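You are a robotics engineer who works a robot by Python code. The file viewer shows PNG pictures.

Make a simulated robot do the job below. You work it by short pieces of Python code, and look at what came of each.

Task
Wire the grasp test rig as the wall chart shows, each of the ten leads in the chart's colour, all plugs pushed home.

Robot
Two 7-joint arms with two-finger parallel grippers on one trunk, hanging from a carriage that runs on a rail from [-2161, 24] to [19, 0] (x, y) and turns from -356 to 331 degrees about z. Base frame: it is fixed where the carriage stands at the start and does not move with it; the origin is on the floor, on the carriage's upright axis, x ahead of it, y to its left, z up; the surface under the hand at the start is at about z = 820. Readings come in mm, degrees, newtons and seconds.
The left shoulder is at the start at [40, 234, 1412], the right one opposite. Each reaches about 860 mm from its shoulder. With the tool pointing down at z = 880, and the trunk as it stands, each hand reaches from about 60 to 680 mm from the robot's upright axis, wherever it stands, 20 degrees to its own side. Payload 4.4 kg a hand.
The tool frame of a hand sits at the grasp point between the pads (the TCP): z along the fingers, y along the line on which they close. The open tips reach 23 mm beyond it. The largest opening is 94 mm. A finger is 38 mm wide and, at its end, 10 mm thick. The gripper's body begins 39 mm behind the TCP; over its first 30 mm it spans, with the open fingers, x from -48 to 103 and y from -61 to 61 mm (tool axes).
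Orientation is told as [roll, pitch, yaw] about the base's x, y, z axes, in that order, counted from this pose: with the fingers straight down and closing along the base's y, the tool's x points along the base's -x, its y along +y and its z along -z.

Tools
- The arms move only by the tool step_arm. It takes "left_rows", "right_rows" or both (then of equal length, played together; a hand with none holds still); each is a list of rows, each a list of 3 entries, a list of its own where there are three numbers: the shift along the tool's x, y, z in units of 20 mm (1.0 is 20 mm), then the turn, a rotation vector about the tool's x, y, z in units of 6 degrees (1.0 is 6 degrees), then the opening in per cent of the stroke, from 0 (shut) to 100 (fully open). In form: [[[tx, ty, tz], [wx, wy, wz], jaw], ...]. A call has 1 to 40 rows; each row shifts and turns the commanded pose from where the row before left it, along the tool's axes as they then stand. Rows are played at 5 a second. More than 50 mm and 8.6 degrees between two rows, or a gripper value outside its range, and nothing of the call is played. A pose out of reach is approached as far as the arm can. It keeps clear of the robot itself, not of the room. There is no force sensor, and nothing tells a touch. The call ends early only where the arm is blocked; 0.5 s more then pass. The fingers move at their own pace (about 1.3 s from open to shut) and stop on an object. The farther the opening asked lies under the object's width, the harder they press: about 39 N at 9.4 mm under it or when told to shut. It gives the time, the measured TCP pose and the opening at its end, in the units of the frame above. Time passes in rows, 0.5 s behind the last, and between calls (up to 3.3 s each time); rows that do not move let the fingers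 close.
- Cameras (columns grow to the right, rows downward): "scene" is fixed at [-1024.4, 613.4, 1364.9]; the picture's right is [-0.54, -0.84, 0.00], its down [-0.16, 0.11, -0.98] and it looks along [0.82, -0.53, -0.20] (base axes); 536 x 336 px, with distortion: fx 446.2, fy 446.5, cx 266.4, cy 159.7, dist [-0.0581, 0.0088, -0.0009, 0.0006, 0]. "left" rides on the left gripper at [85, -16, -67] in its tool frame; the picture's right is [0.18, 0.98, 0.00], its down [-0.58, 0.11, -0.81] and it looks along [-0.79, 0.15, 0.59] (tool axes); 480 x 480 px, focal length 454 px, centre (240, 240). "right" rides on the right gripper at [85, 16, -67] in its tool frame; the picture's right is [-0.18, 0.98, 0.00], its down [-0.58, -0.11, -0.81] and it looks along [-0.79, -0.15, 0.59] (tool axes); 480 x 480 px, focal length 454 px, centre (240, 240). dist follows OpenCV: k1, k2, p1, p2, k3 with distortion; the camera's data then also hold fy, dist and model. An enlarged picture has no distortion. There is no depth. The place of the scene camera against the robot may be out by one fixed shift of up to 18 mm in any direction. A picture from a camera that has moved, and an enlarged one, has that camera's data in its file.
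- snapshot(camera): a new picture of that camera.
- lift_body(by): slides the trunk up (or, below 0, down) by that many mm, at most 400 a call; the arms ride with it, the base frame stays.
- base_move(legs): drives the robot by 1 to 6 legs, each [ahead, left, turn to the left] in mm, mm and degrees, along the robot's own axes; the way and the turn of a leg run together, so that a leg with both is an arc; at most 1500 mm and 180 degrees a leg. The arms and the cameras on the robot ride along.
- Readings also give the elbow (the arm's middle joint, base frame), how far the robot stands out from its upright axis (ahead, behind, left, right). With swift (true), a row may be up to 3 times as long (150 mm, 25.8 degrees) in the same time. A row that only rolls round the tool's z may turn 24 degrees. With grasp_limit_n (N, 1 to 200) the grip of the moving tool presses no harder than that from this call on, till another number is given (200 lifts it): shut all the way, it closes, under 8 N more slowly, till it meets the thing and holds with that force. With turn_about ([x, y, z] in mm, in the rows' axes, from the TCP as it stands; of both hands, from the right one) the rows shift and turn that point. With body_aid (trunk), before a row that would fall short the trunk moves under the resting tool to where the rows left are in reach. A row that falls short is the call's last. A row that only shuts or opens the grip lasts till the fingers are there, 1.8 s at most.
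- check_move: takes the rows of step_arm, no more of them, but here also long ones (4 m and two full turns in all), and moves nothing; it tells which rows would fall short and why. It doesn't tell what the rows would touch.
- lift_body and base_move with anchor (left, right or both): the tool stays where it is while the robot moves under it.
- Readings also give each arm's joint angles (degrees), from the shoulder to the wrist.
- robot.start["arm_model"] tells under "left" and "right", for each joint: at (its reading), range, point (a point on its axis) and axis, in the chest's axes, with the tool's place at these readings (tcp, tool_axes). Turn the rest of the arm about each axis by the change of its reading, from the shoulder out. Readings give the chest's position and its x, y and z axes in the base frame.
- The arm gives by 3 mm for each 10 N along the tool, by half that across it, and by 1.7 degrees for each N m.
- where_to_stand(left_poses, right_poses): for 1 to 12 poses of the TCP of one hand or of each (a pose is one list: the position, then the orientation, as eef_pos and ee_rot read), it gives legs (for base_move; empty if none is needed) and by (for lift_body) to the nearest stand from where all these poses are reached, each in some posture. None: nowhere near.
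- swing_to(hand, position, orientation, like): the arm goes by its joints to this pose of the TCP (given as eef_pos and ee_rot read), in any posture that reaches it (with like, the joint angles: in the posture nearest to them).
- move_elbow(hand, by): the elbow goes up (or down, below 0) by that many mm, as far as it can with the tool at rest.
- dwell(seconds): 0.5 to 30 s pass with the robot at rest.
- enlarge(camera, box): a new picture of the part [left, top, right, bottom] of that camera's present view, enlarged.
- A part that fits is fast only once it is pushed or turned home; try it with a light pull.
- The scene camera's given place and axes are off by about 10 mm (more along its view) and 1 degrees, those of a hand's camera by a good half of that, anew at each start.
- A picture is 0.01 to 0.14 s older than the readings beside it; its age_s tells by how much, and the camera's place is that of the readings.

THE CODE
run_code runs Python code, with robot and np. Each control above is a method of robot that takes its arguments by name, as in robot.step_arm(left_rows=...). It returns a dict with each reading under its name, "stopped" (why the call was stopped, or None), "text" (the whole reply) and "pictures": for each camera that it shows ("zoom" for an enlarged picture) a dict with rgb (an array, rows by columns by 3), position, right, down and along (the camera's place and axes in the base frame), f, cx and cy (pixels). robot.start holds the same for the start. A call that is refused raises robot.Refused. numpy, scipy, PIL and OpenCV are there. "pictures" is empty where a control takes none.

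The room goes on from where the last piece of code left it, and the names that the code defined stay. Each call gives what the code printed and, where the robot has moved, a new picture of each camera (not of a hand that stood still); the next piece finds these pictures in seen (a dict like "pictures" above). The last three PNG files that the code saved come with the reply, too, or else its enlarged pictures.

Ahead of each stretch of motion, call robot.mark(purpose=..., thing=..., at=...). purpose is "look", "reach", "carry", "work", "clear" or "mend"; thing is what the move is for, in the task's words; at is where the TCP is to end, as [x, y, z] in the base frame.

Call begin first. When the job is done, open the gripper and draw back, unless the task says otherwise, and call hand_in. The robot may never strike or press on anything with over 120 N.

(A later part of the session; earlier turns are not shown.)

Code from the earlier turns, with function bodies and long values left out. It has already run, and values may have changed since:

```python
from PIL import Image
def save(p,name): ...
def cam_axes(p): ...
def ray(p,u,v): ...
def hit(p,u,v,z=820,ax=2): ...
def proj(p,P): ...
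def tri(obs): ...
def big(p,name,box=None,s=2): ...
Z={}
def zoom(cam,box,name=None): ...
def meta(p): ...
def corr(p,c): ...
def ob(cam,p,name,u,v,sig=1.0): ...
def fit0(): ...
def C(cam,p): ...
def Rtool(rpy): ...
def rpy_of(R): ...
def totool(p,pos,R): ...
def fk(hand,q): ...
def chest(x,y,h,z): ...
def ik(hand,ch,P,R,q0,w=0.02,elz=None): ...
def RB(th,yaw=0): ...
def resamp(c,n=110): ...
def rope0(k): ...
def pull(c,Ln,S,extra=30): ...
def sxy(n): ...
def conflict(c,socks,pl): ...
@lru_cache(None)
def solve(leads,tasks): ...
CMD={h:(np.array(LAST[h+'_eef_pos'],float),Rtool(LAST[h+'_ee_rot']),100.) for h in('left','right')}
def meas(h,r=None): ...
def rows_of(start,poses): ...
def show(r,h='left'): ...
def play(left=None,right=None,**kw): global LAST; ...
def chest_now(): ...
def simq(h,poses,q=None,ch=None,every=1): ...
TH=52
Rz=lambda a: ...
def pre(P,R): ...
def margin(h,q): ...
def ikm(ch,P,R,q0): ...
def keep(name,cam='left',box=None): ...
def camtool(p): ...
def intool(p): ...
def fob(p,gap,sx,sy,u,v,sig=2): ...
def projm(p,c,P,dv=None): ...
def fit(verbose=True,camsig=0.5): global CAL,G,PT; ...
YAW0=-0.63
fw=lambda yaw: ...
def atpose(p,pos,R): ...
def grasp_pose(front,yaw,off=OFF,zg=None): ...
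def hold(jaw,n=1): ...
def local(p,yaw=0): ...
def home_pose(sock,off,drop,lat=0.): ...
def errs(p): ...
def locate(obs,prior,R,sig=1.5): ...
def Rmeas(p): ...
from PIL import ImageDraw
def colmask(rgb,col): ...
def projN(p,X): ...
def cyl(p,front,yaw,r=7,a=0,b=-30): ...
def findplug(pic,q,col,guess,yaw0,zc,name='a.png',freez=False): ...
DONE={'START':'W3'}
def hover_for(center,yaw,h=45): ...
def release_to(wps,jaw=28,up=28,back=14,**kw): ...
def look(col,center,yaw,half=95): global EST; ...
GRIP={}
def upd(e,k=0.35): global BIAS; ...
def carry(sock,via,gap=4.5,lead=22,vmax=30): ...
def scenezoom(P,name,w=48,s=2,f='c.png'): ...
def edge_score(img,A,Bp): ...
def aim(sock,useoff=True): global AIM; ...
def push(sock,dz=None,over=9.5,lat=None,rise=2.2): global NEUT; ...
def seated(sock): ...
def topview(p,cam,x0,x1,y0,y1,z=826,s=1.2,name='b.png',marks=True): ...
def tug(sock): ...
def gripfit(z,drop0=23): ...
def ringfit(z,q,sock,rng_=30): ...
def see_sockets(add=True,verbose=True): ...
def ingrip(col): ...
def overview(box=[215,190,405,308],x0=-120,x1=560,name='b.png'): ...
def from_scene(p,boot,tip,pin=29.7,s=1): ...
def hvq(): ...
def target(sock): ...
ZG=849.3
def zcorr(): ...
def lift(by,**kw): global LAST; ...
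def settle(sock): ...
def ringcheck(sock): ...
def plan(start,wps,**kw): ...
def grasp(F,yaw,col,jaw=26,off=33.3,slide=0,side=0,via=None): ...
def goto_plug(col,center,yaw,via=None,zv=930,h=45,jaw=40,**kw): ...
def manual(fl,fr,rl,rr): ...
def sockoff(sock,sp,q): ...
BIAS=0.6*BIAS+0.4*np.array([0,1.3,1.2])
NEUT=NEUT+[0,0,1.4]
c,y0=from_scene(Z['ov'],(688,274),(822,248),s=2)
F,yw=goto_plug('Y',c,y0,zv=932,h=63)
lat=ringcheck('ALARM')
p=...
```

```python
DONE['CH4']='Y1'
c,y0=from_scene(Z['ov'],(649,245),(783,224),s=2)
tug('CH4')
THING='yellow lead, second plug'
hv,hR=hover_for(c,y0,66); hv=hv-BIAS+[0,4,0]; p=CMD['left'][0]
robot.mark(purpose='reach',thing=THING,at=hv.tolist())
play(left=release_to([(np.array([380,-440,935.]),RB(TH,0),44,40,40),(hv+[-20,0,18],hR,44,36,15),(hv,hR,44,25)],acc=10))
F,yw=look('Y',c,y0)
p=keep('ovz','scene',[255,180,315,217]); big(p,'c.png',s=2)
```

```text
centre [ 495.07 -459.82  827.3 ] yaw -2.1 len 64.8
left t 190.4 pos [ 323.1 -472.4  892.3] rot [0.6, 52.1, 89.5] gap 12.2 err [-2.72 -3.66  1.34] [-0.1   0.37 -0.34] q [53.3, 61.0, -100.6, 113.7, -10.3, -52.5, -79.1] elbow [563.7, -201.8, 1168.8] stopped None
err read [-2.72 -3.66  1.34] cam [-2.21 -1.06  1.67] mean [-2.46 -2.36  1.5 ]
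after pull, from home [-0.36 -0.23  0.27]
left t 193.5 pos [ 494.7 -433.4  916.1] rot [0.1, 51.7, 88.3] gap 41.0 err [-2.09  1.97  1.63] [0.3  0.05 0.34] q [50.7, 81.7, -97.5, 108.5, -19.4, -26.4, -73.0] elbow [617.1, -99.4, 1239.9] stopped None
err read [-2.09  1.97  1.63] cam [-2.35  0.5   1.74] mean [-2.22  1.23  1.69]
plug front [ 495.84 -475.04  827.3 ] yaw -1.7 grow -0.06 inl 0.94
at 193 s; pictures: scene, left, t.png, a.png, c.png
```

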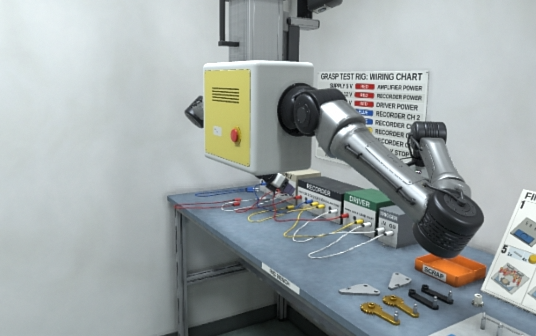

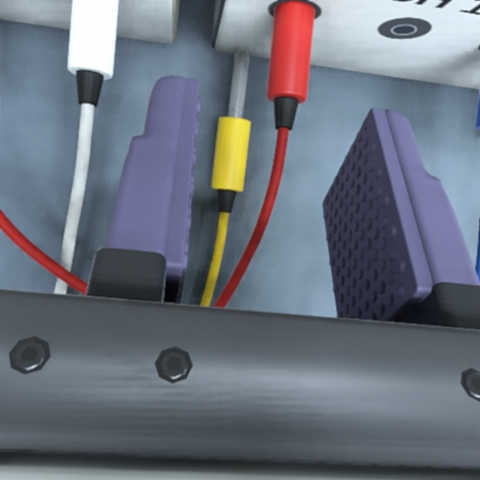

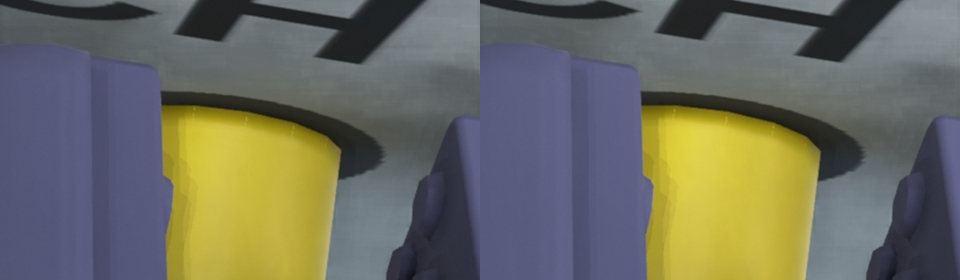

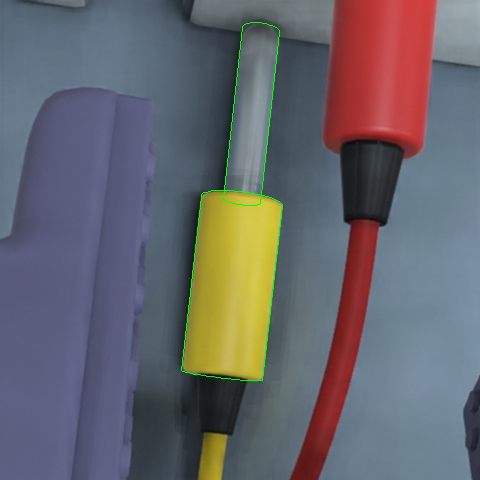

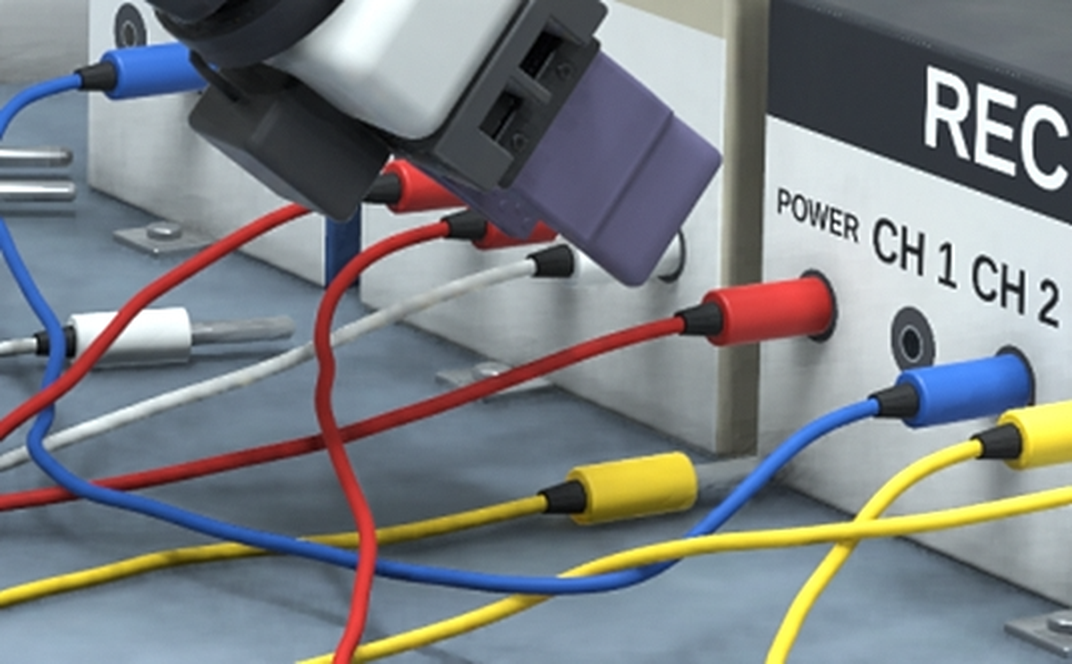

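```python
upd(EST[0]); gp,gR=grasp_pose(F,yw,34.0,ZG); gp=gp-BIAS+[-1,0,0]; print(gp,BIAS)
W3=gp+[0,27,8.0]
robot.mark(purpose='reach',thing='yellow lead, second plug',at=gp.tolist())
play(left=plan(CMD['left'],[(W3+[-38,0,52],gR,26,18,14),(W3+[-38,0,0],gR,26,16,6),(W3,gR,26,10)],acc=8))
p=keep('ovz','scene',[255,180,315,217]); big(p,'c.png',s=2); big(keep('tmp'),'a.png')
```

```text
[ 497.25 -441.64  848.17] [-1.39  0.58  1.13]
left t 196.1 pos [ 494.  -412.9  856.9] rot [0.1, 51.7, 88.6] gap 23.9 err [-3.25  1.74  0.73] [0.3  0.05 0.25] q [43.6, 77.0, -98.8, 102.6, -35.8, -29.4, -57.3] elbow [607.5, -113.4, 1209.0] stopped None
at 196 s; pictures: scene, left, c.png, a.png
```

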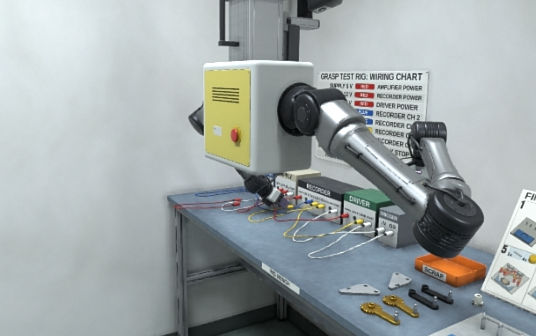

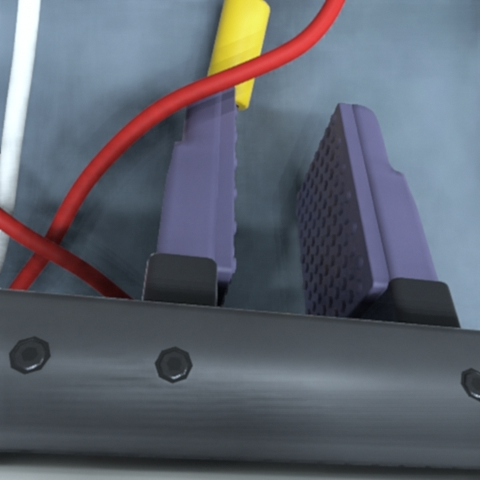

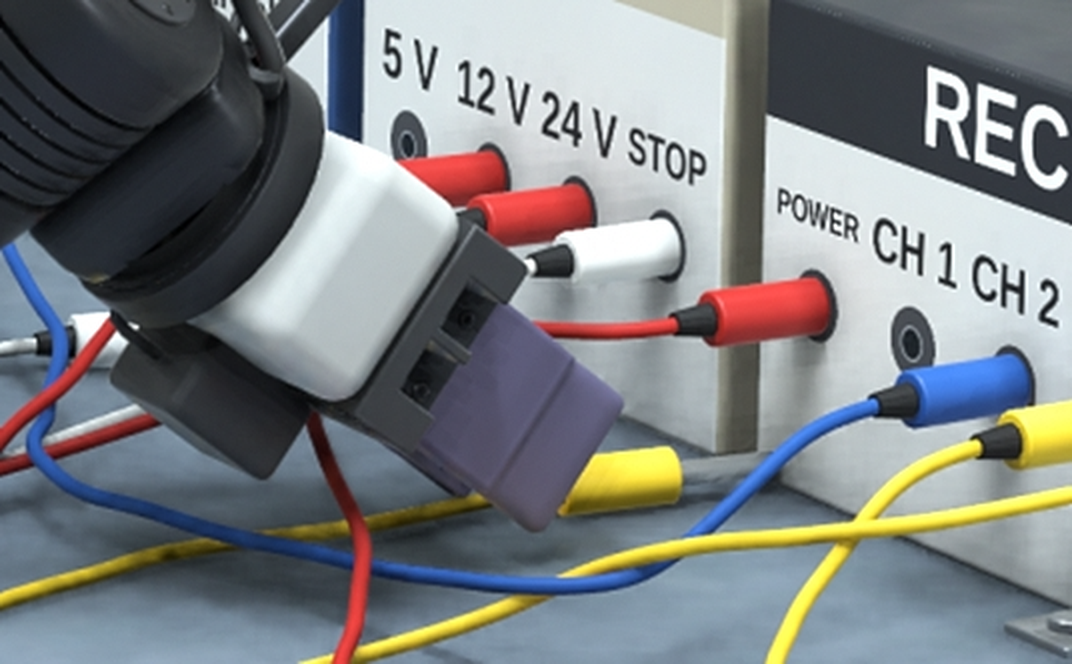

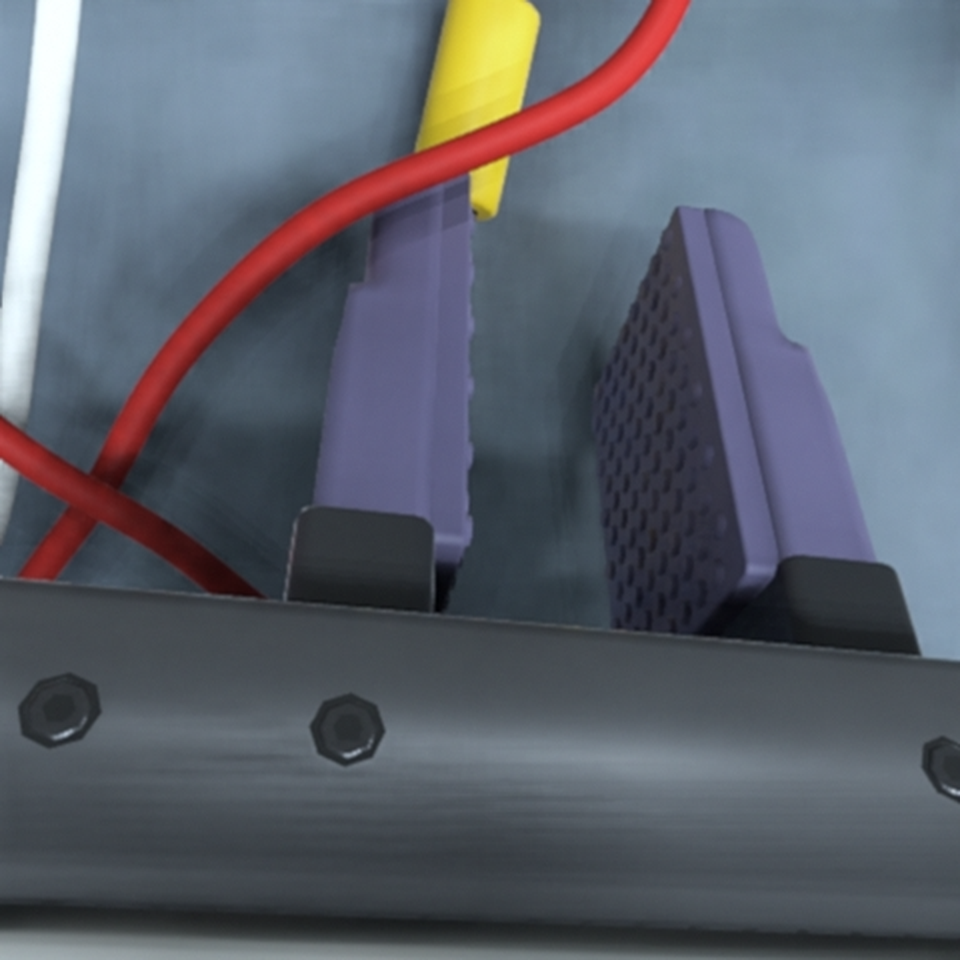

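```python
p=keep('tmp'); e=errs(p); EST=(e,Rmeas(p)); z=keep('hvz','left',[160,0,320,160]); save(z,'a.png')
q=atpose(Z['tmp'],CMD['left'][0]+e,EST[1])
fr=hit(q,541/2,15/2,827.3); rr=hit(q,497/2,215/2,827.3); l1=hit(q,447/2,2/2,827.3); l2=hit(q,417/2,148/2,827.3); print(fr,rr,l1,l2,np.linalg.norm(fr-rr))
d=(fr-rr)/np.linalg.norm(fr-rr)+(l1-l2)/np.linalg.norm(l1-l2); yw=np.degrees(np.arctan2(d[0],-d[1])); F=(fr+rr)/2+15*fw(yw)+7*np.cross([0,0,1],fw(yw)); print(F,yw,CMD['left'][0]+e)
qz=hvq(); im=Image.fromarray(np.asarray(z['rgb']).astype(np.uint8)); dd=ImageDraw.Draw(im); hl=cyl(qz,F,yw); dd.line([tuple(a) for a in np.vstack([hl[:,0],hl[:1,0]])],fill=(0,255,0)); im.save('a.png')
```

```text
err read [-3.25  1.74  0.73] cam [-3.39  2.5   1.91] mean [-3.32  2.12  1.32]
[ 494.2  -475.83  827.3 ] [ 498.17 -445.27  827.3 ] [ 508.55 -475.54  827.3 ] [ 511.15 -453.64  827.3 ] 30.814097649187
[ 501.28 -476.3   827.3 ] -7.083626303993667 [ 493.93 -412.52  857.49]
at 196 s; pictures: a.png
```

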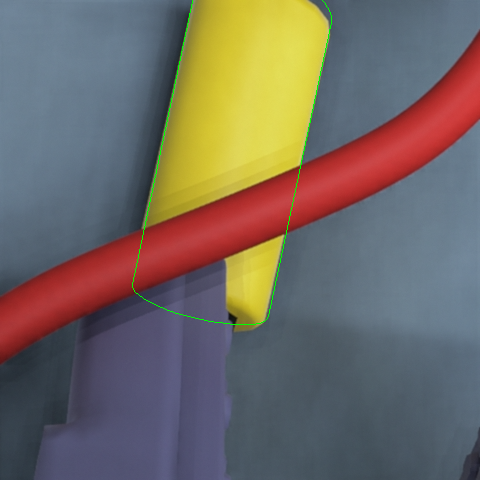

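```python
F=np.array([501.3,-475.6,827.3]); yw=-7.0; BIAS=0.3*BIAS+0.7*e
gp,gR=grasp_pose(F,yw,33.8,ZG); gp=gp-BIAS; f=fw(yw); p0=CMD['left'][0]
robot.mark(purpose='reach',thing='yellow lead, second plug',at=gp.tolist())
play(left=plan(CMD['left'],[(p0+[3,0,5],gR,26,6,2),(gp-27*f+[0,0,12],gR,26,8,3),(gp-24*f+[0,0,1.5],gR,26,8,3),(gp,gR,26,8)],acc=6)+[(gp,gR,0)])
print(ingrip('Y')); p=keep('ovz','scene',[255,180,315,217]); big(p,'c.png',s=2)
```

```text
left t 198.9 pos [ 508.5 -436.6  849.3] rot [0.0, 51.4, 83.1] gap 23.9 err [0.34 7.11 1.26] [ 0.6  -0.07  0.1 ] q [43.0, 75.3, -95.9, 95.5, -44.4, -20.1, -51.8] elbow [604.4, -121.1, 1205.7] stopped stopped in row 12 (left hand): the arm was blocked; the commanded pose is now the measured one
time_s: 198.9
left_eef_pos: [508.5, -436.6, 849.3]
left_ee_rot: [0.0, 51.4, 83.1]
left_finger_gap: 23.9
left_joint angles: [43.0, 75.3, -95.9, 95.5, -44.4, -20.1, -51.8]
left_elbow: [604.4, -121.1, 1205.7]
right_eef_pos: [-321.7, -296.6, 1076.5]
right_ee_rot: [0.0, 0.1, -89.7]
right_finger_gap: 94.2
right_joint angles: [4.9, 60.3, -3.9, 143.7, -107.3, 114.4, -127.8]
right_elbow: [-541.1, -92.1, 1114.2]
left joints allow a turn about the tool's z of: [140.0, -360.0]
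trunk travel left (down, up): [-434.0, 336.0]
robot x, y, heading: [17.1, -0.8, -89.7]
stands out: [470.0, 94.0, 654.0, 642.0]
chest position: [16.4, -0.1, 1297.5]
chest axes: [[0.0054, -1.0, -0.0001], [1.0, 0.0054, 0.0], [0.0, -0.0001, 1.0]]
stopped in row 12 (left hand): the arm was blocked; the commanded pose is now the measured one
err read [0.34 7.11 1.26] cam [-0.    8.65  1.03] mean [0.17 7.88 1.15]
{'off': 29.36, 'drop': 26.55, 'col': 'Y', 'pin': 29.7, 'gap': 23.9, 'side': 20.1}
False
at 199 s; pictures: scene, left, b.png, c.png
```

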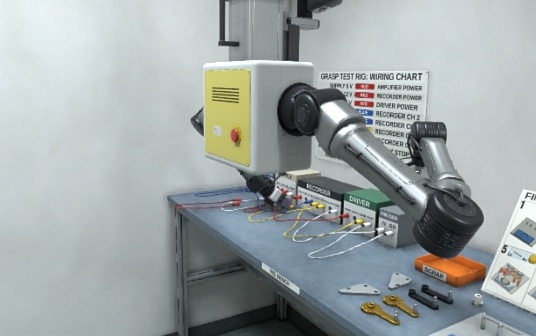

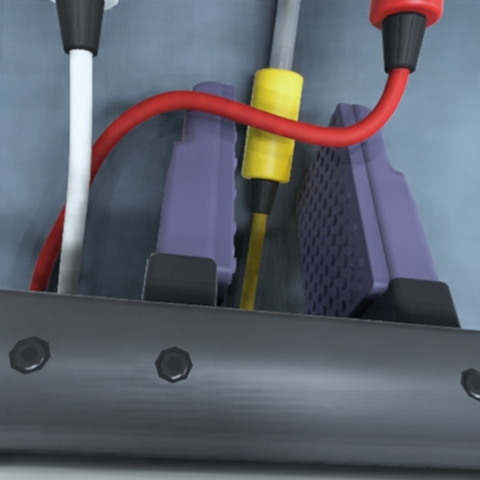

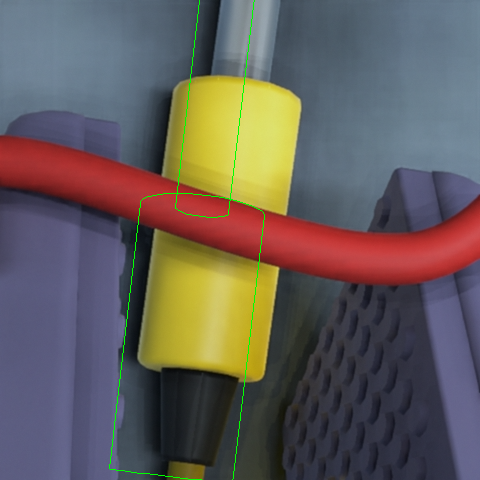

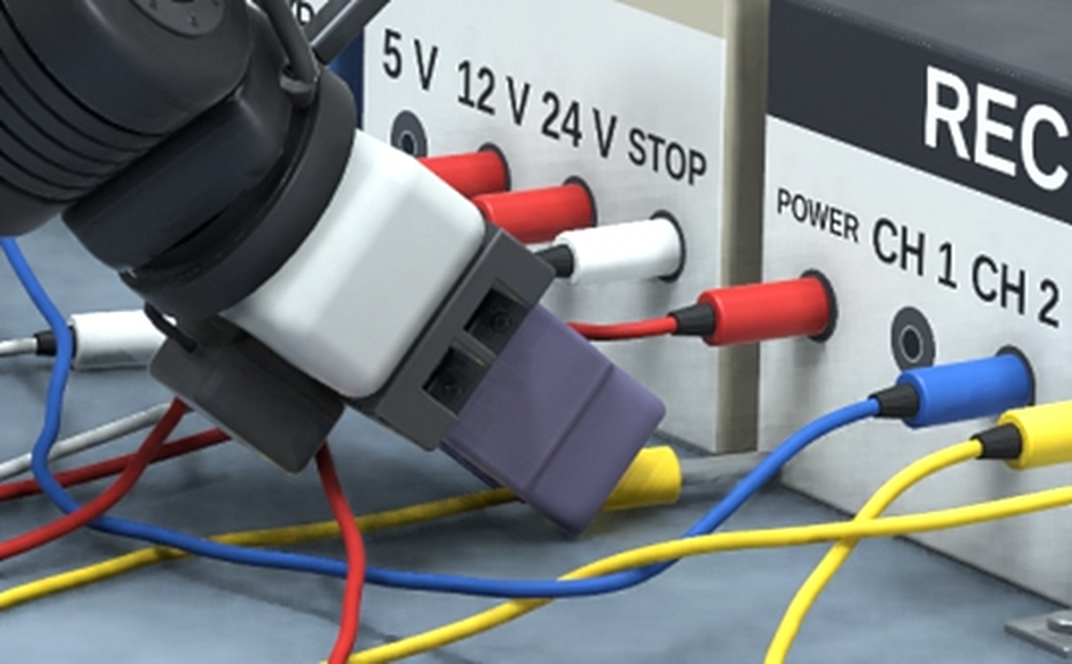

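```python
def resync(jaw):
    global BIAS
    p=keep('tmp'); pos=(meas('left')[0]+camtool(p)[0])/2; CMD['left']=(pos,Rmeas(p),jaw); BIAS=np.zeros(3); print('resync',pos,rpy_of(CMD['left'][1]))
resync(26)
q=local(Z['gz']); print('front',hit(q,301,100,-22.3),hit(q,174,84,-22.3),'rear',hit(q,262,376,-22.3),hit(q,138,358,-22.3))
p0,R,_=CMD['left']; gR=RB(TH,-7); f=fw(-7)
T=p0+5*f+[0,0,0.3]
robot.mark(purpose='mend',thing='yellow lead, second plug',at=T.tolist())
r=play(left=[(p0+[0,0,3],gR,26),(p0+2.5*f+[0,0,3],gR,26),(p0+5*f+[0,0,2.5],gR,26),(T,gR,26)])
if not r['stopped']:
    play(left=[(T,gR,0)])
z=keep('gz','left',[190,40,370,220]); save(z,'a.png'); errs(z); p=keep('ovz','scene',[255,180,315,217]); big(p,'c.png',s=2)
```

```text
resync [ 508.33 -435.83  849.18] [-0.02 51.37 83.04]
front [ -8.75 -41.81 -22.3 ] [  5.4  -41.27 -22.3 ] rear [ -8.08 -11.43 -22.3 ] [  5.86 -11.6  -22.3 ]
left t 200.1 pos [ 508.1 -440.8  850.6] rot [0.3, 51.7, 83.4] gap 23.9 err [ 0.38 -0.    1.12] [0.32 0.15 0.16] q [42.8, 74.9, -95.1, 94.7, -45.3, -19.6, -50.7] elbow [602.2, -121.4, 1199.9] stopped None
left t 200.9 pos [ 508.5 -440.5  850.5] rot [-0.3, 52.1, 82.8] gap 12.7 err [0.78 0.3  1.02] [-0.12 -0.17  0.04] q [42.7, 74.9, -95.1, 94.7, -45.5, -20.0, -50.9] elbow [603.8, -121.6, 1201.7] stopped None
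err read [0.78 0.3  1.02] cam [1.14 1.37 1.23] mean [0.96 0.83 1.12]
at 201 s; pictures: scene, left, a.png, c.png
```

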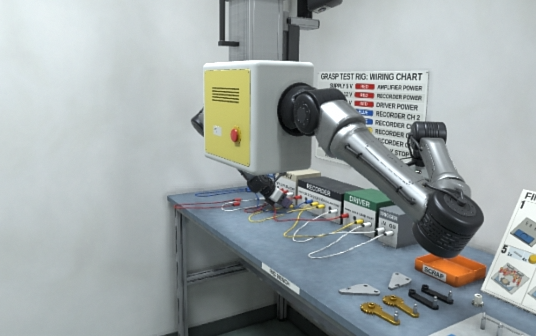

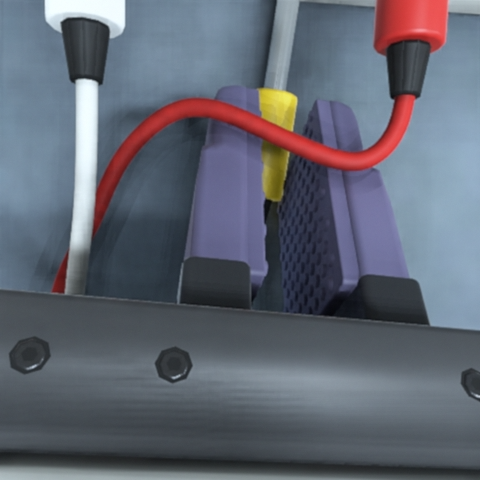

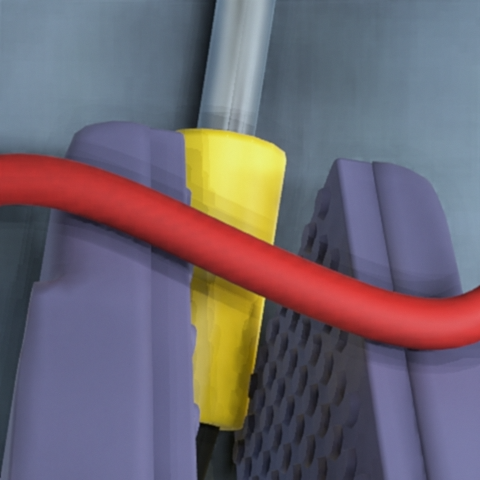

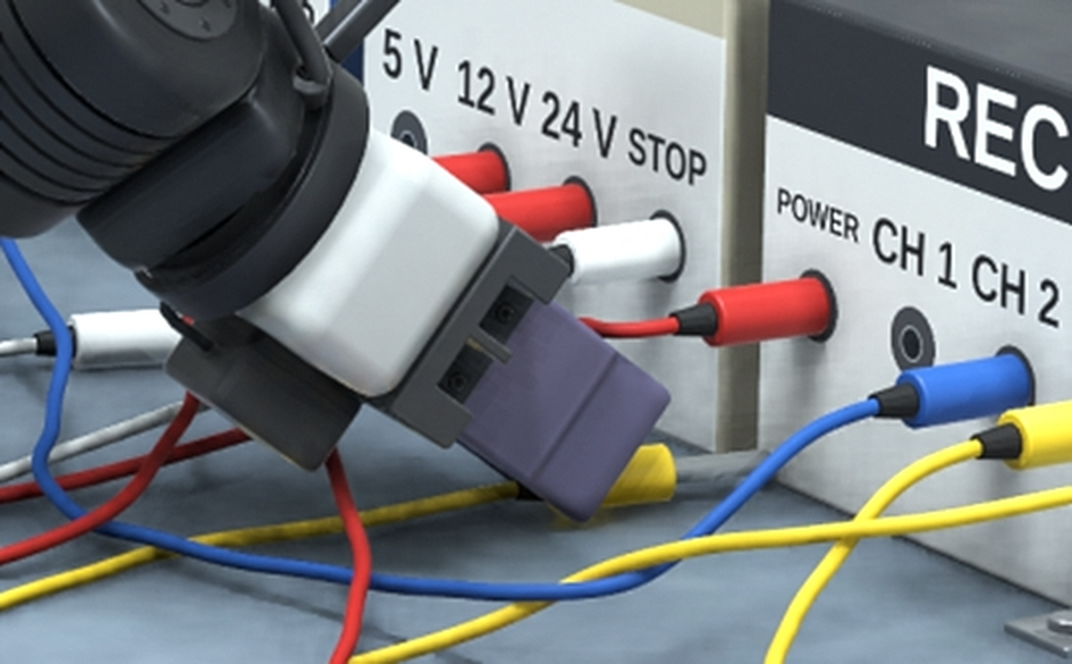

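```python
THING='yellow lead plug'; p0,R0_,_=CMD['left']; R=RB(TH,YAW0); T=np.array([215,-425,990.]); BIAS=np.array([0.5,0.5,0.6])
lp=plan(CMD['left'],[(p0+[0,24,4],R0_,0,12,8),(p0+[-50,30,8],RB(TH,-3),0,18,14),(np.array([440,-420,1000.]),R,0,26,55),(T,R,0,28)],acc=8,vmax=28)
t=robot.check_move(left_rows=rows_of(CMD['left'],lp))['text']; print(len(lp),t)
if t.startswith('every'):
    robot.mark(purpose='carry',thing='yellow lead plug to DRIVER ANGLE',at=T.tolist())
    play(left=lp); print(ingrip('Y')); p=keep('ov','scene',[235,165,365,265]); big(p,'a.png',s=2)
```

```text
21 every row is in reach
left t 205.5 pos [ 212.9 -423.4  990.9] rot [0.0, 51.9, 89.2] gap 12.7 err [-2.1  1.6  0.9] [ 0.1  -0.   -0.17] q [56.7, 53.1, -96.3, 134.5, -0.3, -80.5, -86.9] elbow [533.0, -243.8, 1155.0] stopped None
err read [-2.1  1.6  0.9] cam [-2.    1.63 -0.15] mean [-2.05  1.61  0.38]
{'off': 35.04, 'drop': 21.75, 'col': 'Y', 'pin': 29.7, 'gap': 12.7, 'side': 19.0}
True
at 206 s; pictures: scene, left, b.png, a.png
```

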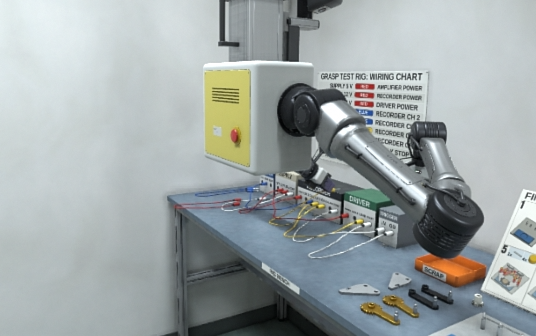

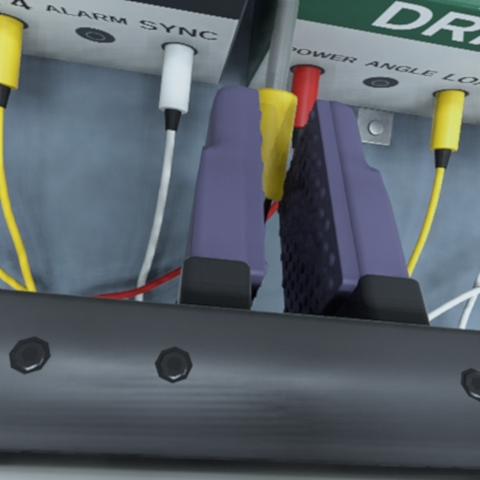

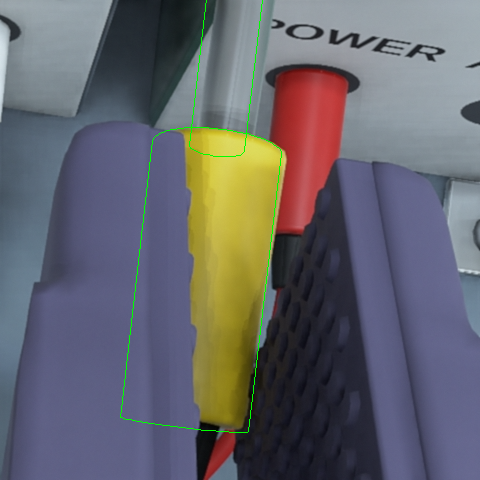

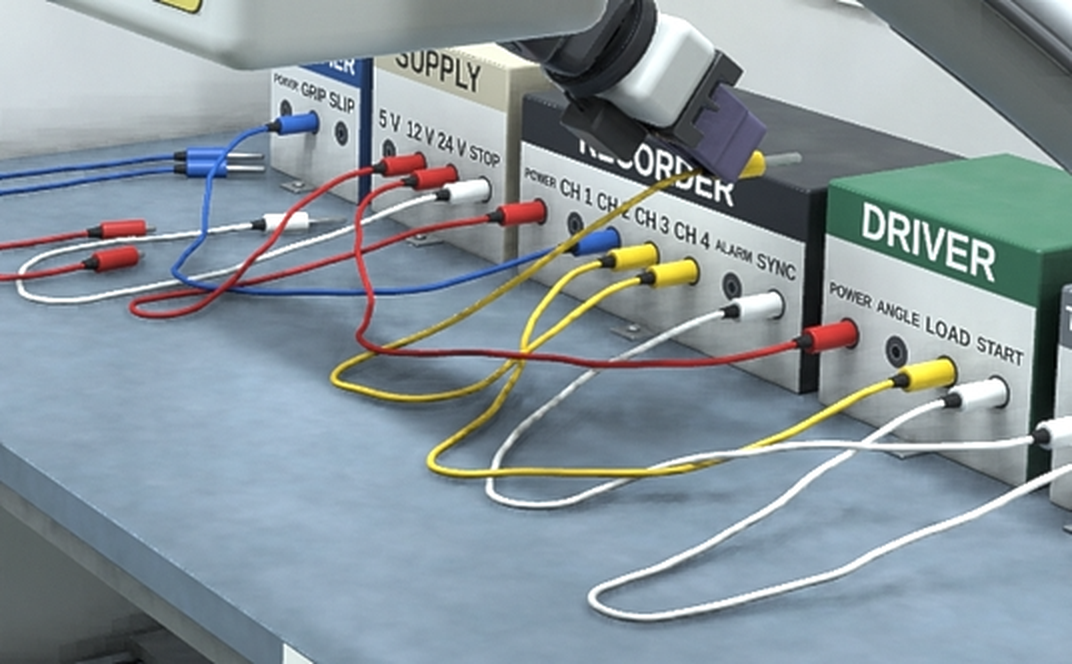

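```python
BIAS=np.array([-0.8,1.2,0.6])
carry('ANGLE',[(np.array([142,-408,945.]),RB(TH,YAW0),0,28,30)],lead=16); print(zcorr()); ingrip('Y')
def pincheck():
    z=keep('pz','left',[235,0,345,110]); q=local(z); im=Image.fromarray(np.asarray(z['rgb']).astype(np.uint8)); d=ImageDraw.Draw(im); Fq=np.array([0,-GRIP['off'],-GRIP['drop']])
    for hl in(cyl(q,Fq,0),cyl(q,Fq,0,3.0,28,0)): d.line([tuple(a) for a in np.vstack([hl[:,0],hl[:1,0]])],fill=(0,255,0))
    im.save('b.png')
pincheck(); p=Z['aim']
```

```text
left t 207.8 pos [ 140.  -433.5  893.5] rot [0.1, 51.9, 89.2] gap 12.6 err [ 0.39 -0.09  2.36] [ 0.1   0.06 -0.25] q [48.5, 37.4, -98.8, 117.7, -9.0, -80.2, -82.2] elbow [455.5, -271.5, 1081.4] stopped None
err read [ 0.39 -0.09  2.36] cam [0.11 1.42 2.42] mean [0.25 0.67 2.39]
aim lat 1.06 togo 33.68 dz(read) 1.79 dz(scene) -0.06 tilt -1.7 ring offset [0.  0.5] 95
-0.8078199780669564
err read [ 0.39 -0.09  2.36] cam [0.11 1.42 2.42] mean [0.25 0.67 2.39]
{'off': 35.04, 'drop': 21.9, 'col': 'Y', 'pin': 29.7, 'gap': 12.6, 'side': 19.0}
at 208 s; pictures: scene, left, c.png, b.png
```

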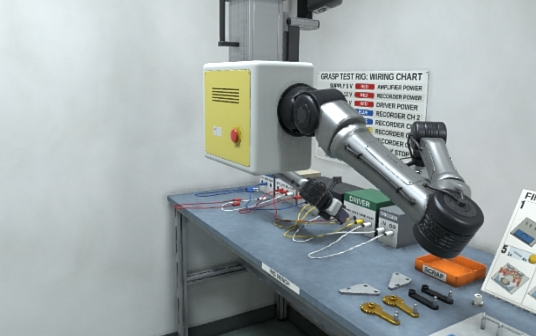

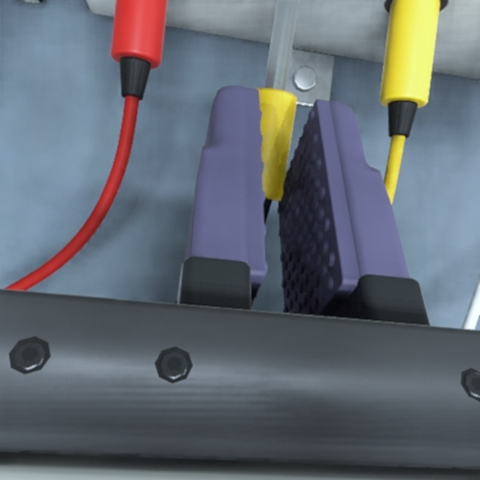

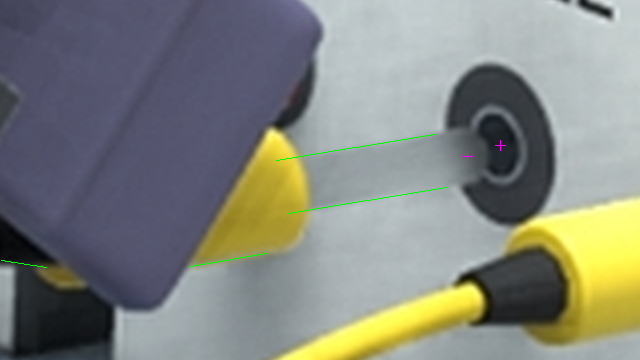

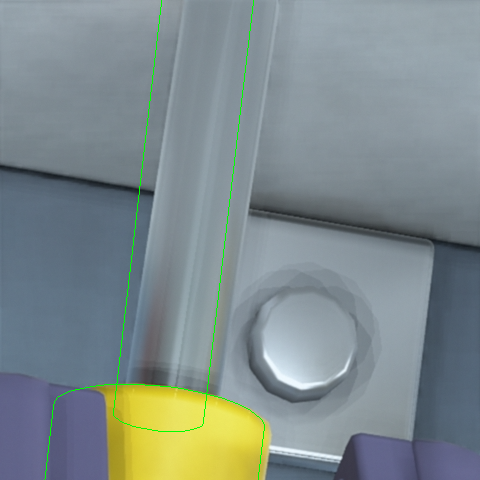

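```python
DYAW=0
def push(sock,dz=None,over=8,lat=None,rise=2.2,dyaw=0):
    global NEUT,DYAW
    p0,R,_=CMD['left']; f=fw(YAW0); s=np.cross([0,0,1],f); dz=zcorr() if dz is None else dz; lat=AIM['lat'] if lat is None else lat; tg=AIM['togo']; DYAW=dyaw
    A=p0-lat*s+[0,0,-dz+0.2]; tot=tg+over; gap=max(tg-GRIP['pin'],0)
    ss=[min(1.5,gap*0.3)]
    while ss[-1]<tot-1e-6: ss.append(min(tot,ss[-1]+(3.2 if len(ss)<2 else 6.5 if ss[-1]<tg-12 else 4.5)))
    ps=[]
    for a in ss:
        lam=float(np.clip((a-(tg-8.5))/(8.5+over),0,1)); ps.append((A+a*f+[0,0,rise*lam],RB(TH+1.1*lam,YAW0+dyaw),0))
    NEUT=A+tg*f+[0,0,max(0,rise-2.2)]
    robot.mark(purpose='work',thing=THING+' into '+sock,at=NEUT.tolist())
    play(left=ps); return seated(sock)
def tug(sock):
    T=NEUT-3*fw(YAW0)
    robot.mark(purpose='work',thing='light pull on the plug in '+sock,at=T.tolist())
    play(left=plan(CMD['left'],[(T,RB(TH,YAW0+DYAW),0,7)],acc=6))
    z=keep('tz','left',[230,55,320,145]); e=errs(z); print('after pull, from home',CMD['left'][0]+e-target(sock))
    Image.fromarray(np.hstack([Z['hz']['rgb'][120:400],z['rgb'][120:400]]).astype(np.uint8)).save('t.png')
push('ANGLE',dz=-0.4,lat=1.0,dyaw=1.4)
p=keep('ov','scene',[165,165,325,265]); big(p,'b.png',s=2)
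```

```text
left t 210.0 pos [ 137.4 -467.2  892.8] rot [0.0, 51.9, 90.5] gap 12.6 err [-0.75  7.88 -1.14] [ 1.2   0.01 -0.27] q [50.8, 35.4, -97.5, 112.1, -5.6, -77.3, -82.5] elbow [443.7, -287.1, 1090.5] stopped None
err read [-0.75  7.88 -1.14] cam [-0.45  8.89 -0.92] mean [-0.6   8.38 -1.03]
from home [-0.88 -0.28  1.02] give 7.7
at 210 s; pictures: scene, left, a.png, c.png, b.png
```

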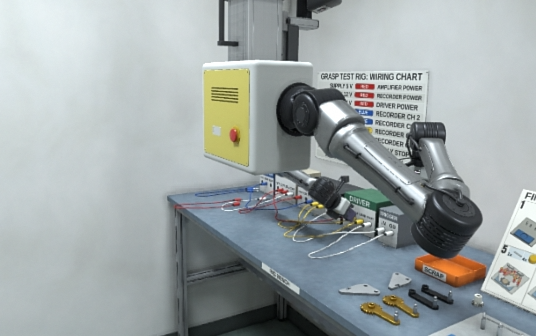

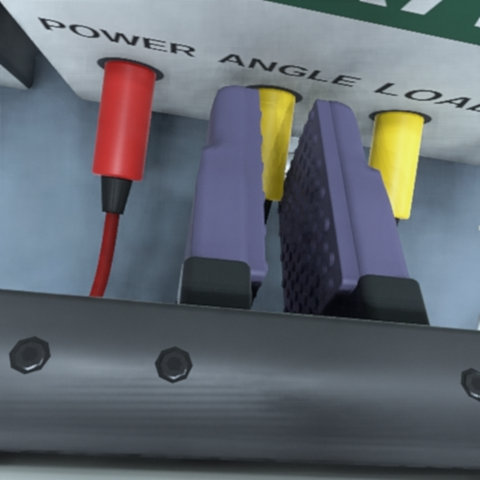

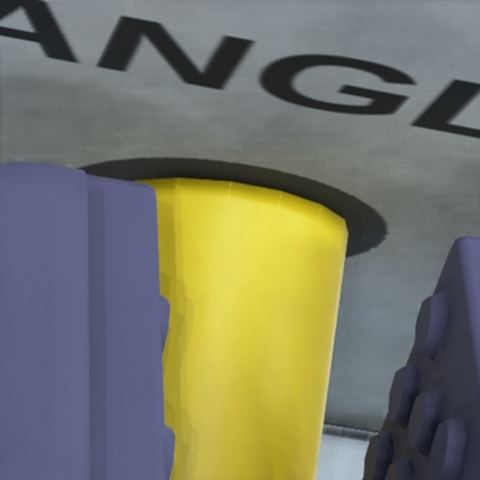

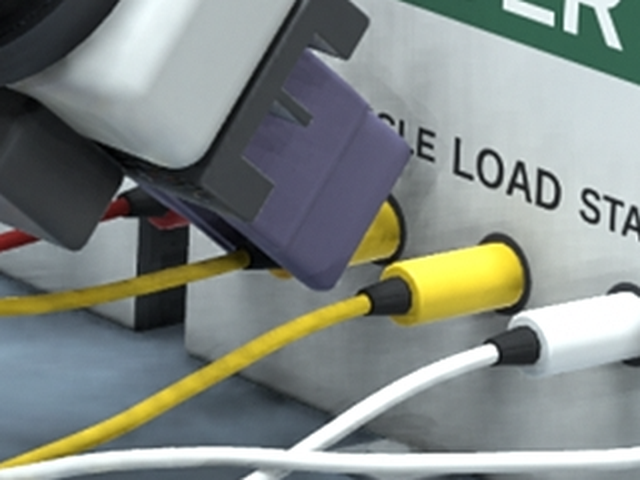

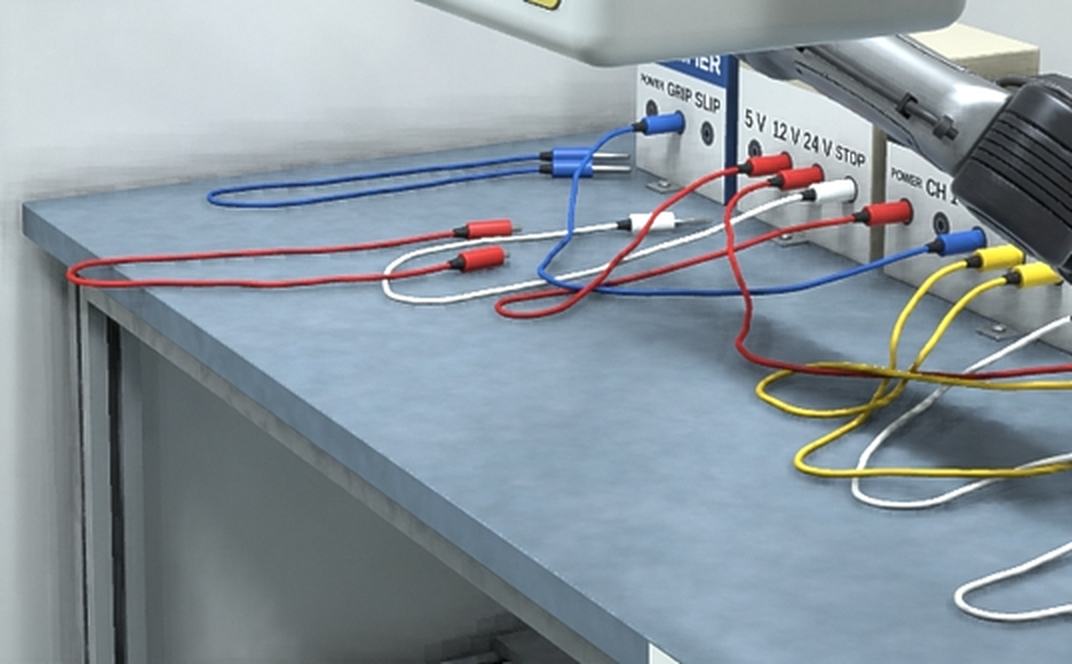

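```python
def repress(sock,up=1.2,more=1.5,lat=0):
    global NEUT
    p0,R,_=CMD['left']; f=fw(YAW0); u=np.array([lat,0,up])
    robot.mark(purpose='work',thing=THING+' into '+sock,at=NEUT.tolist())
    play(left=[(p0-3.5*f+u,R,0),(p0-1*f+u,R,0),(p0+more*f+u+[0,0,0.25*more],R,0)]); NEUT=NEUT+0.9*u
    return seated(sock)
repress('ANGLE',up=1.0,more=1.8)
```

```text
left t 210.8 pos [ 138.3 -467.2  893. ] rot [0.0, 51.8, 90.4] gap 12.6 err [ 0.17  9.68 -2.39] [ 1.3   0.01 -0.37] q [50.9, 35.5, -97.4, 112.2, -5.4, -77.1, -82.7] elbow [443.3, -285.0, 1090.4] stopped None
err read [ 0.17  9.68 -2.39] cam [-0.05 11.26 -3.25] mean [ 0.06 10.47 -2.82]
from home [-0.24  0.    0.68] give 9.8
at 211 s; pictures: scene, a.png, c.png
```

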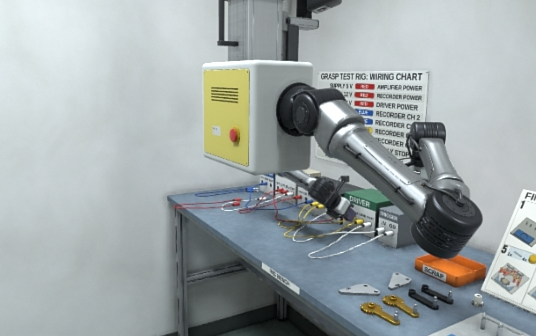

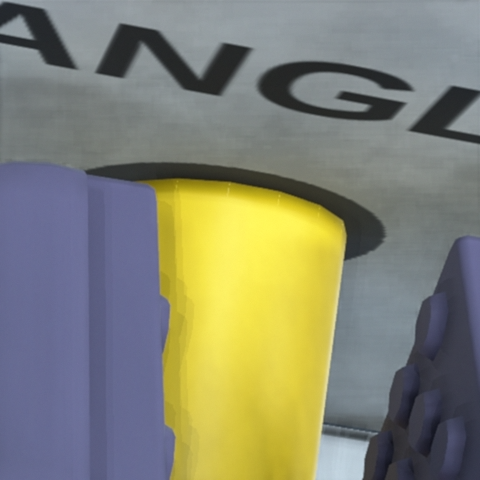

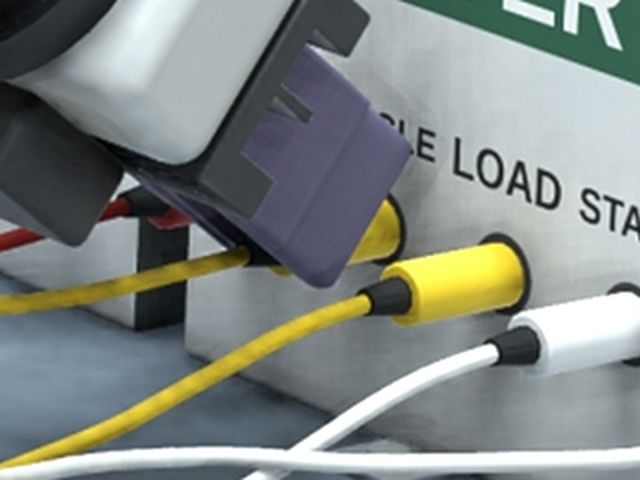

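```python
DONE['ANGLE']='Y1'
q=C('left',Z['m2']); a=hit(q,56,205,827.3); b=hit(q,151,71,827.3); d=b-a; yb=np.degrees(np.arctan2(d[0],-d[1])); Fb=a+40*fw(yb); print('B1b front',Fb,yb,np.linalg.norm(d))
a=hit(q,28,66,827.3); b=hit(q,69,10,827.3); d=b-a; ya=np.degrees(np.arctan2(d[0],-d[1])); print('B1a front',a,ya)
grip=Fb-26*fw(yb)
for zc in(1165,1145,1125):
    ch=chest(16.4,0,-89.7,zc)
    for ps in(-15,-10,-5):
        P=grip-7*fw(ps); P[2]=849.5
        qq,e,pts=ik('left',ch,P,RB(TH,ps),np.array([60,70,-118,38,-140,-34,69.]),w=0.002); print(zc,ps,P.round(0),qq.round(0),round(e,1),pts[3].round(0))
p=keep('tmp','scene',[380,240,536,336]); big(p,'a.png',s=2); q=C('scene',p)
big(keep('tmp','right'),'b.png',s=1)
```

```text
B1b front [ 828.28 -465.81  827.3 ] -28.62110667841571 69.75498766437127
B1a front [ 863.38 -486.22  827.3 ] -29.020730419669412
1165 -15 [ 843. -436.  850.] [  59.   64. -139.   10. -137.  -67.   77.] 10.0 [ 579. -183. 1051.]
1165 -10 [ 842. -436.  850.] [  59.   64. -135.   10. -140.  -64.   80.] 1.3 [ 578. -184. 1050.]
1165 -5 [ 841. -436.  850.] [  68.   72. -127.   29. -154.  -50.   79.] 0.0 [ 599. -161. 1094.]
1145 -15 [ 843. -436.  850.] [  60.   65. -124.   10. -154.  -68.   80.] 5.4 [ 581. -184. 1041.]
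1145 -10 [ 842. -436.  850.] [  68.   70. -128.   23. -155.  -58.   80.] 0.0 [ 596. -169. 1071.]
1145 -5 [ 841. -436.  850.] [  74.   75. -128.   34. -160.  -48.   81.] 0.0 [ 607. -149. 1094.]
1125 -15 [ 843. -436.  850.] [  63.   66. -124.   10. -157.  -69.   81.] 1.3 [ 584. -185. 1031.]
1125 -10 [ 842. -436.  850.] [  76.   74. -129.   29. -162.  -55.   81.] 0.0 [ 604. -156. 1074.]
1125 -5 [ 841. -436.  850.] [  84.   77. -134.   38. -163.  -46.   83.] 0.0 [ 611. -140. 1092.]
at 211 s; pictures: a.png, b.png
```

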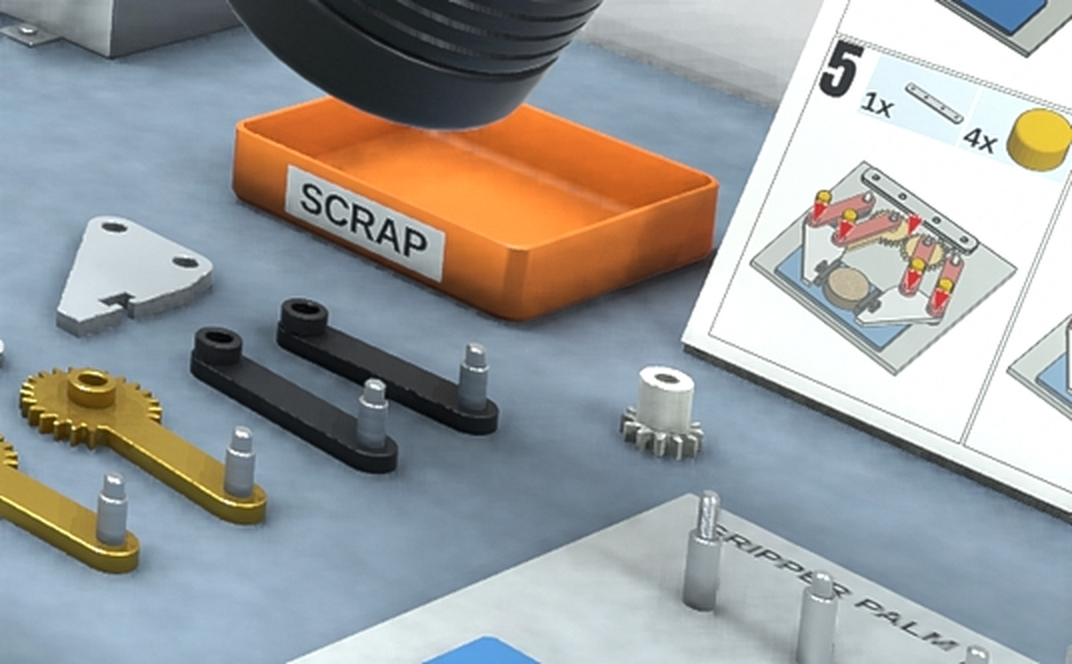

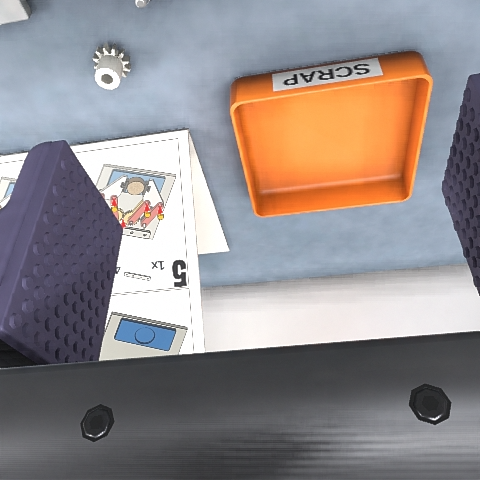

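```python
import inspect
tug('ANGLE')
p=keep('sc','scene'); big(p,'a.png',s=2)
p=keep('scz','scene',[0,150,200,290]); big(p,'b.png',s=2)
```

```text
left t 211.8 pos [ 138.4 -467.   893.1] rot [0.5, 52.0, 91.0] gap 12.6 err [ 0.13 -2.92  0.46] [-0.    0.31 -0.16] q [50.3, 35.7, -97.4, 112.6, -6.2, -77.4, -82.2] elbow [444.2, -280.5, 1087.3] stopped None
err read [ 0.13 -2.92  0.46] cam [-0.58 -1.15  0.7 ] mean [-0.23 -2.03  0.58]
after pull, from home [-0.39  0.3   1.33]
at 212 s; pictures: scene, right, t.png, a.png, b.png
```

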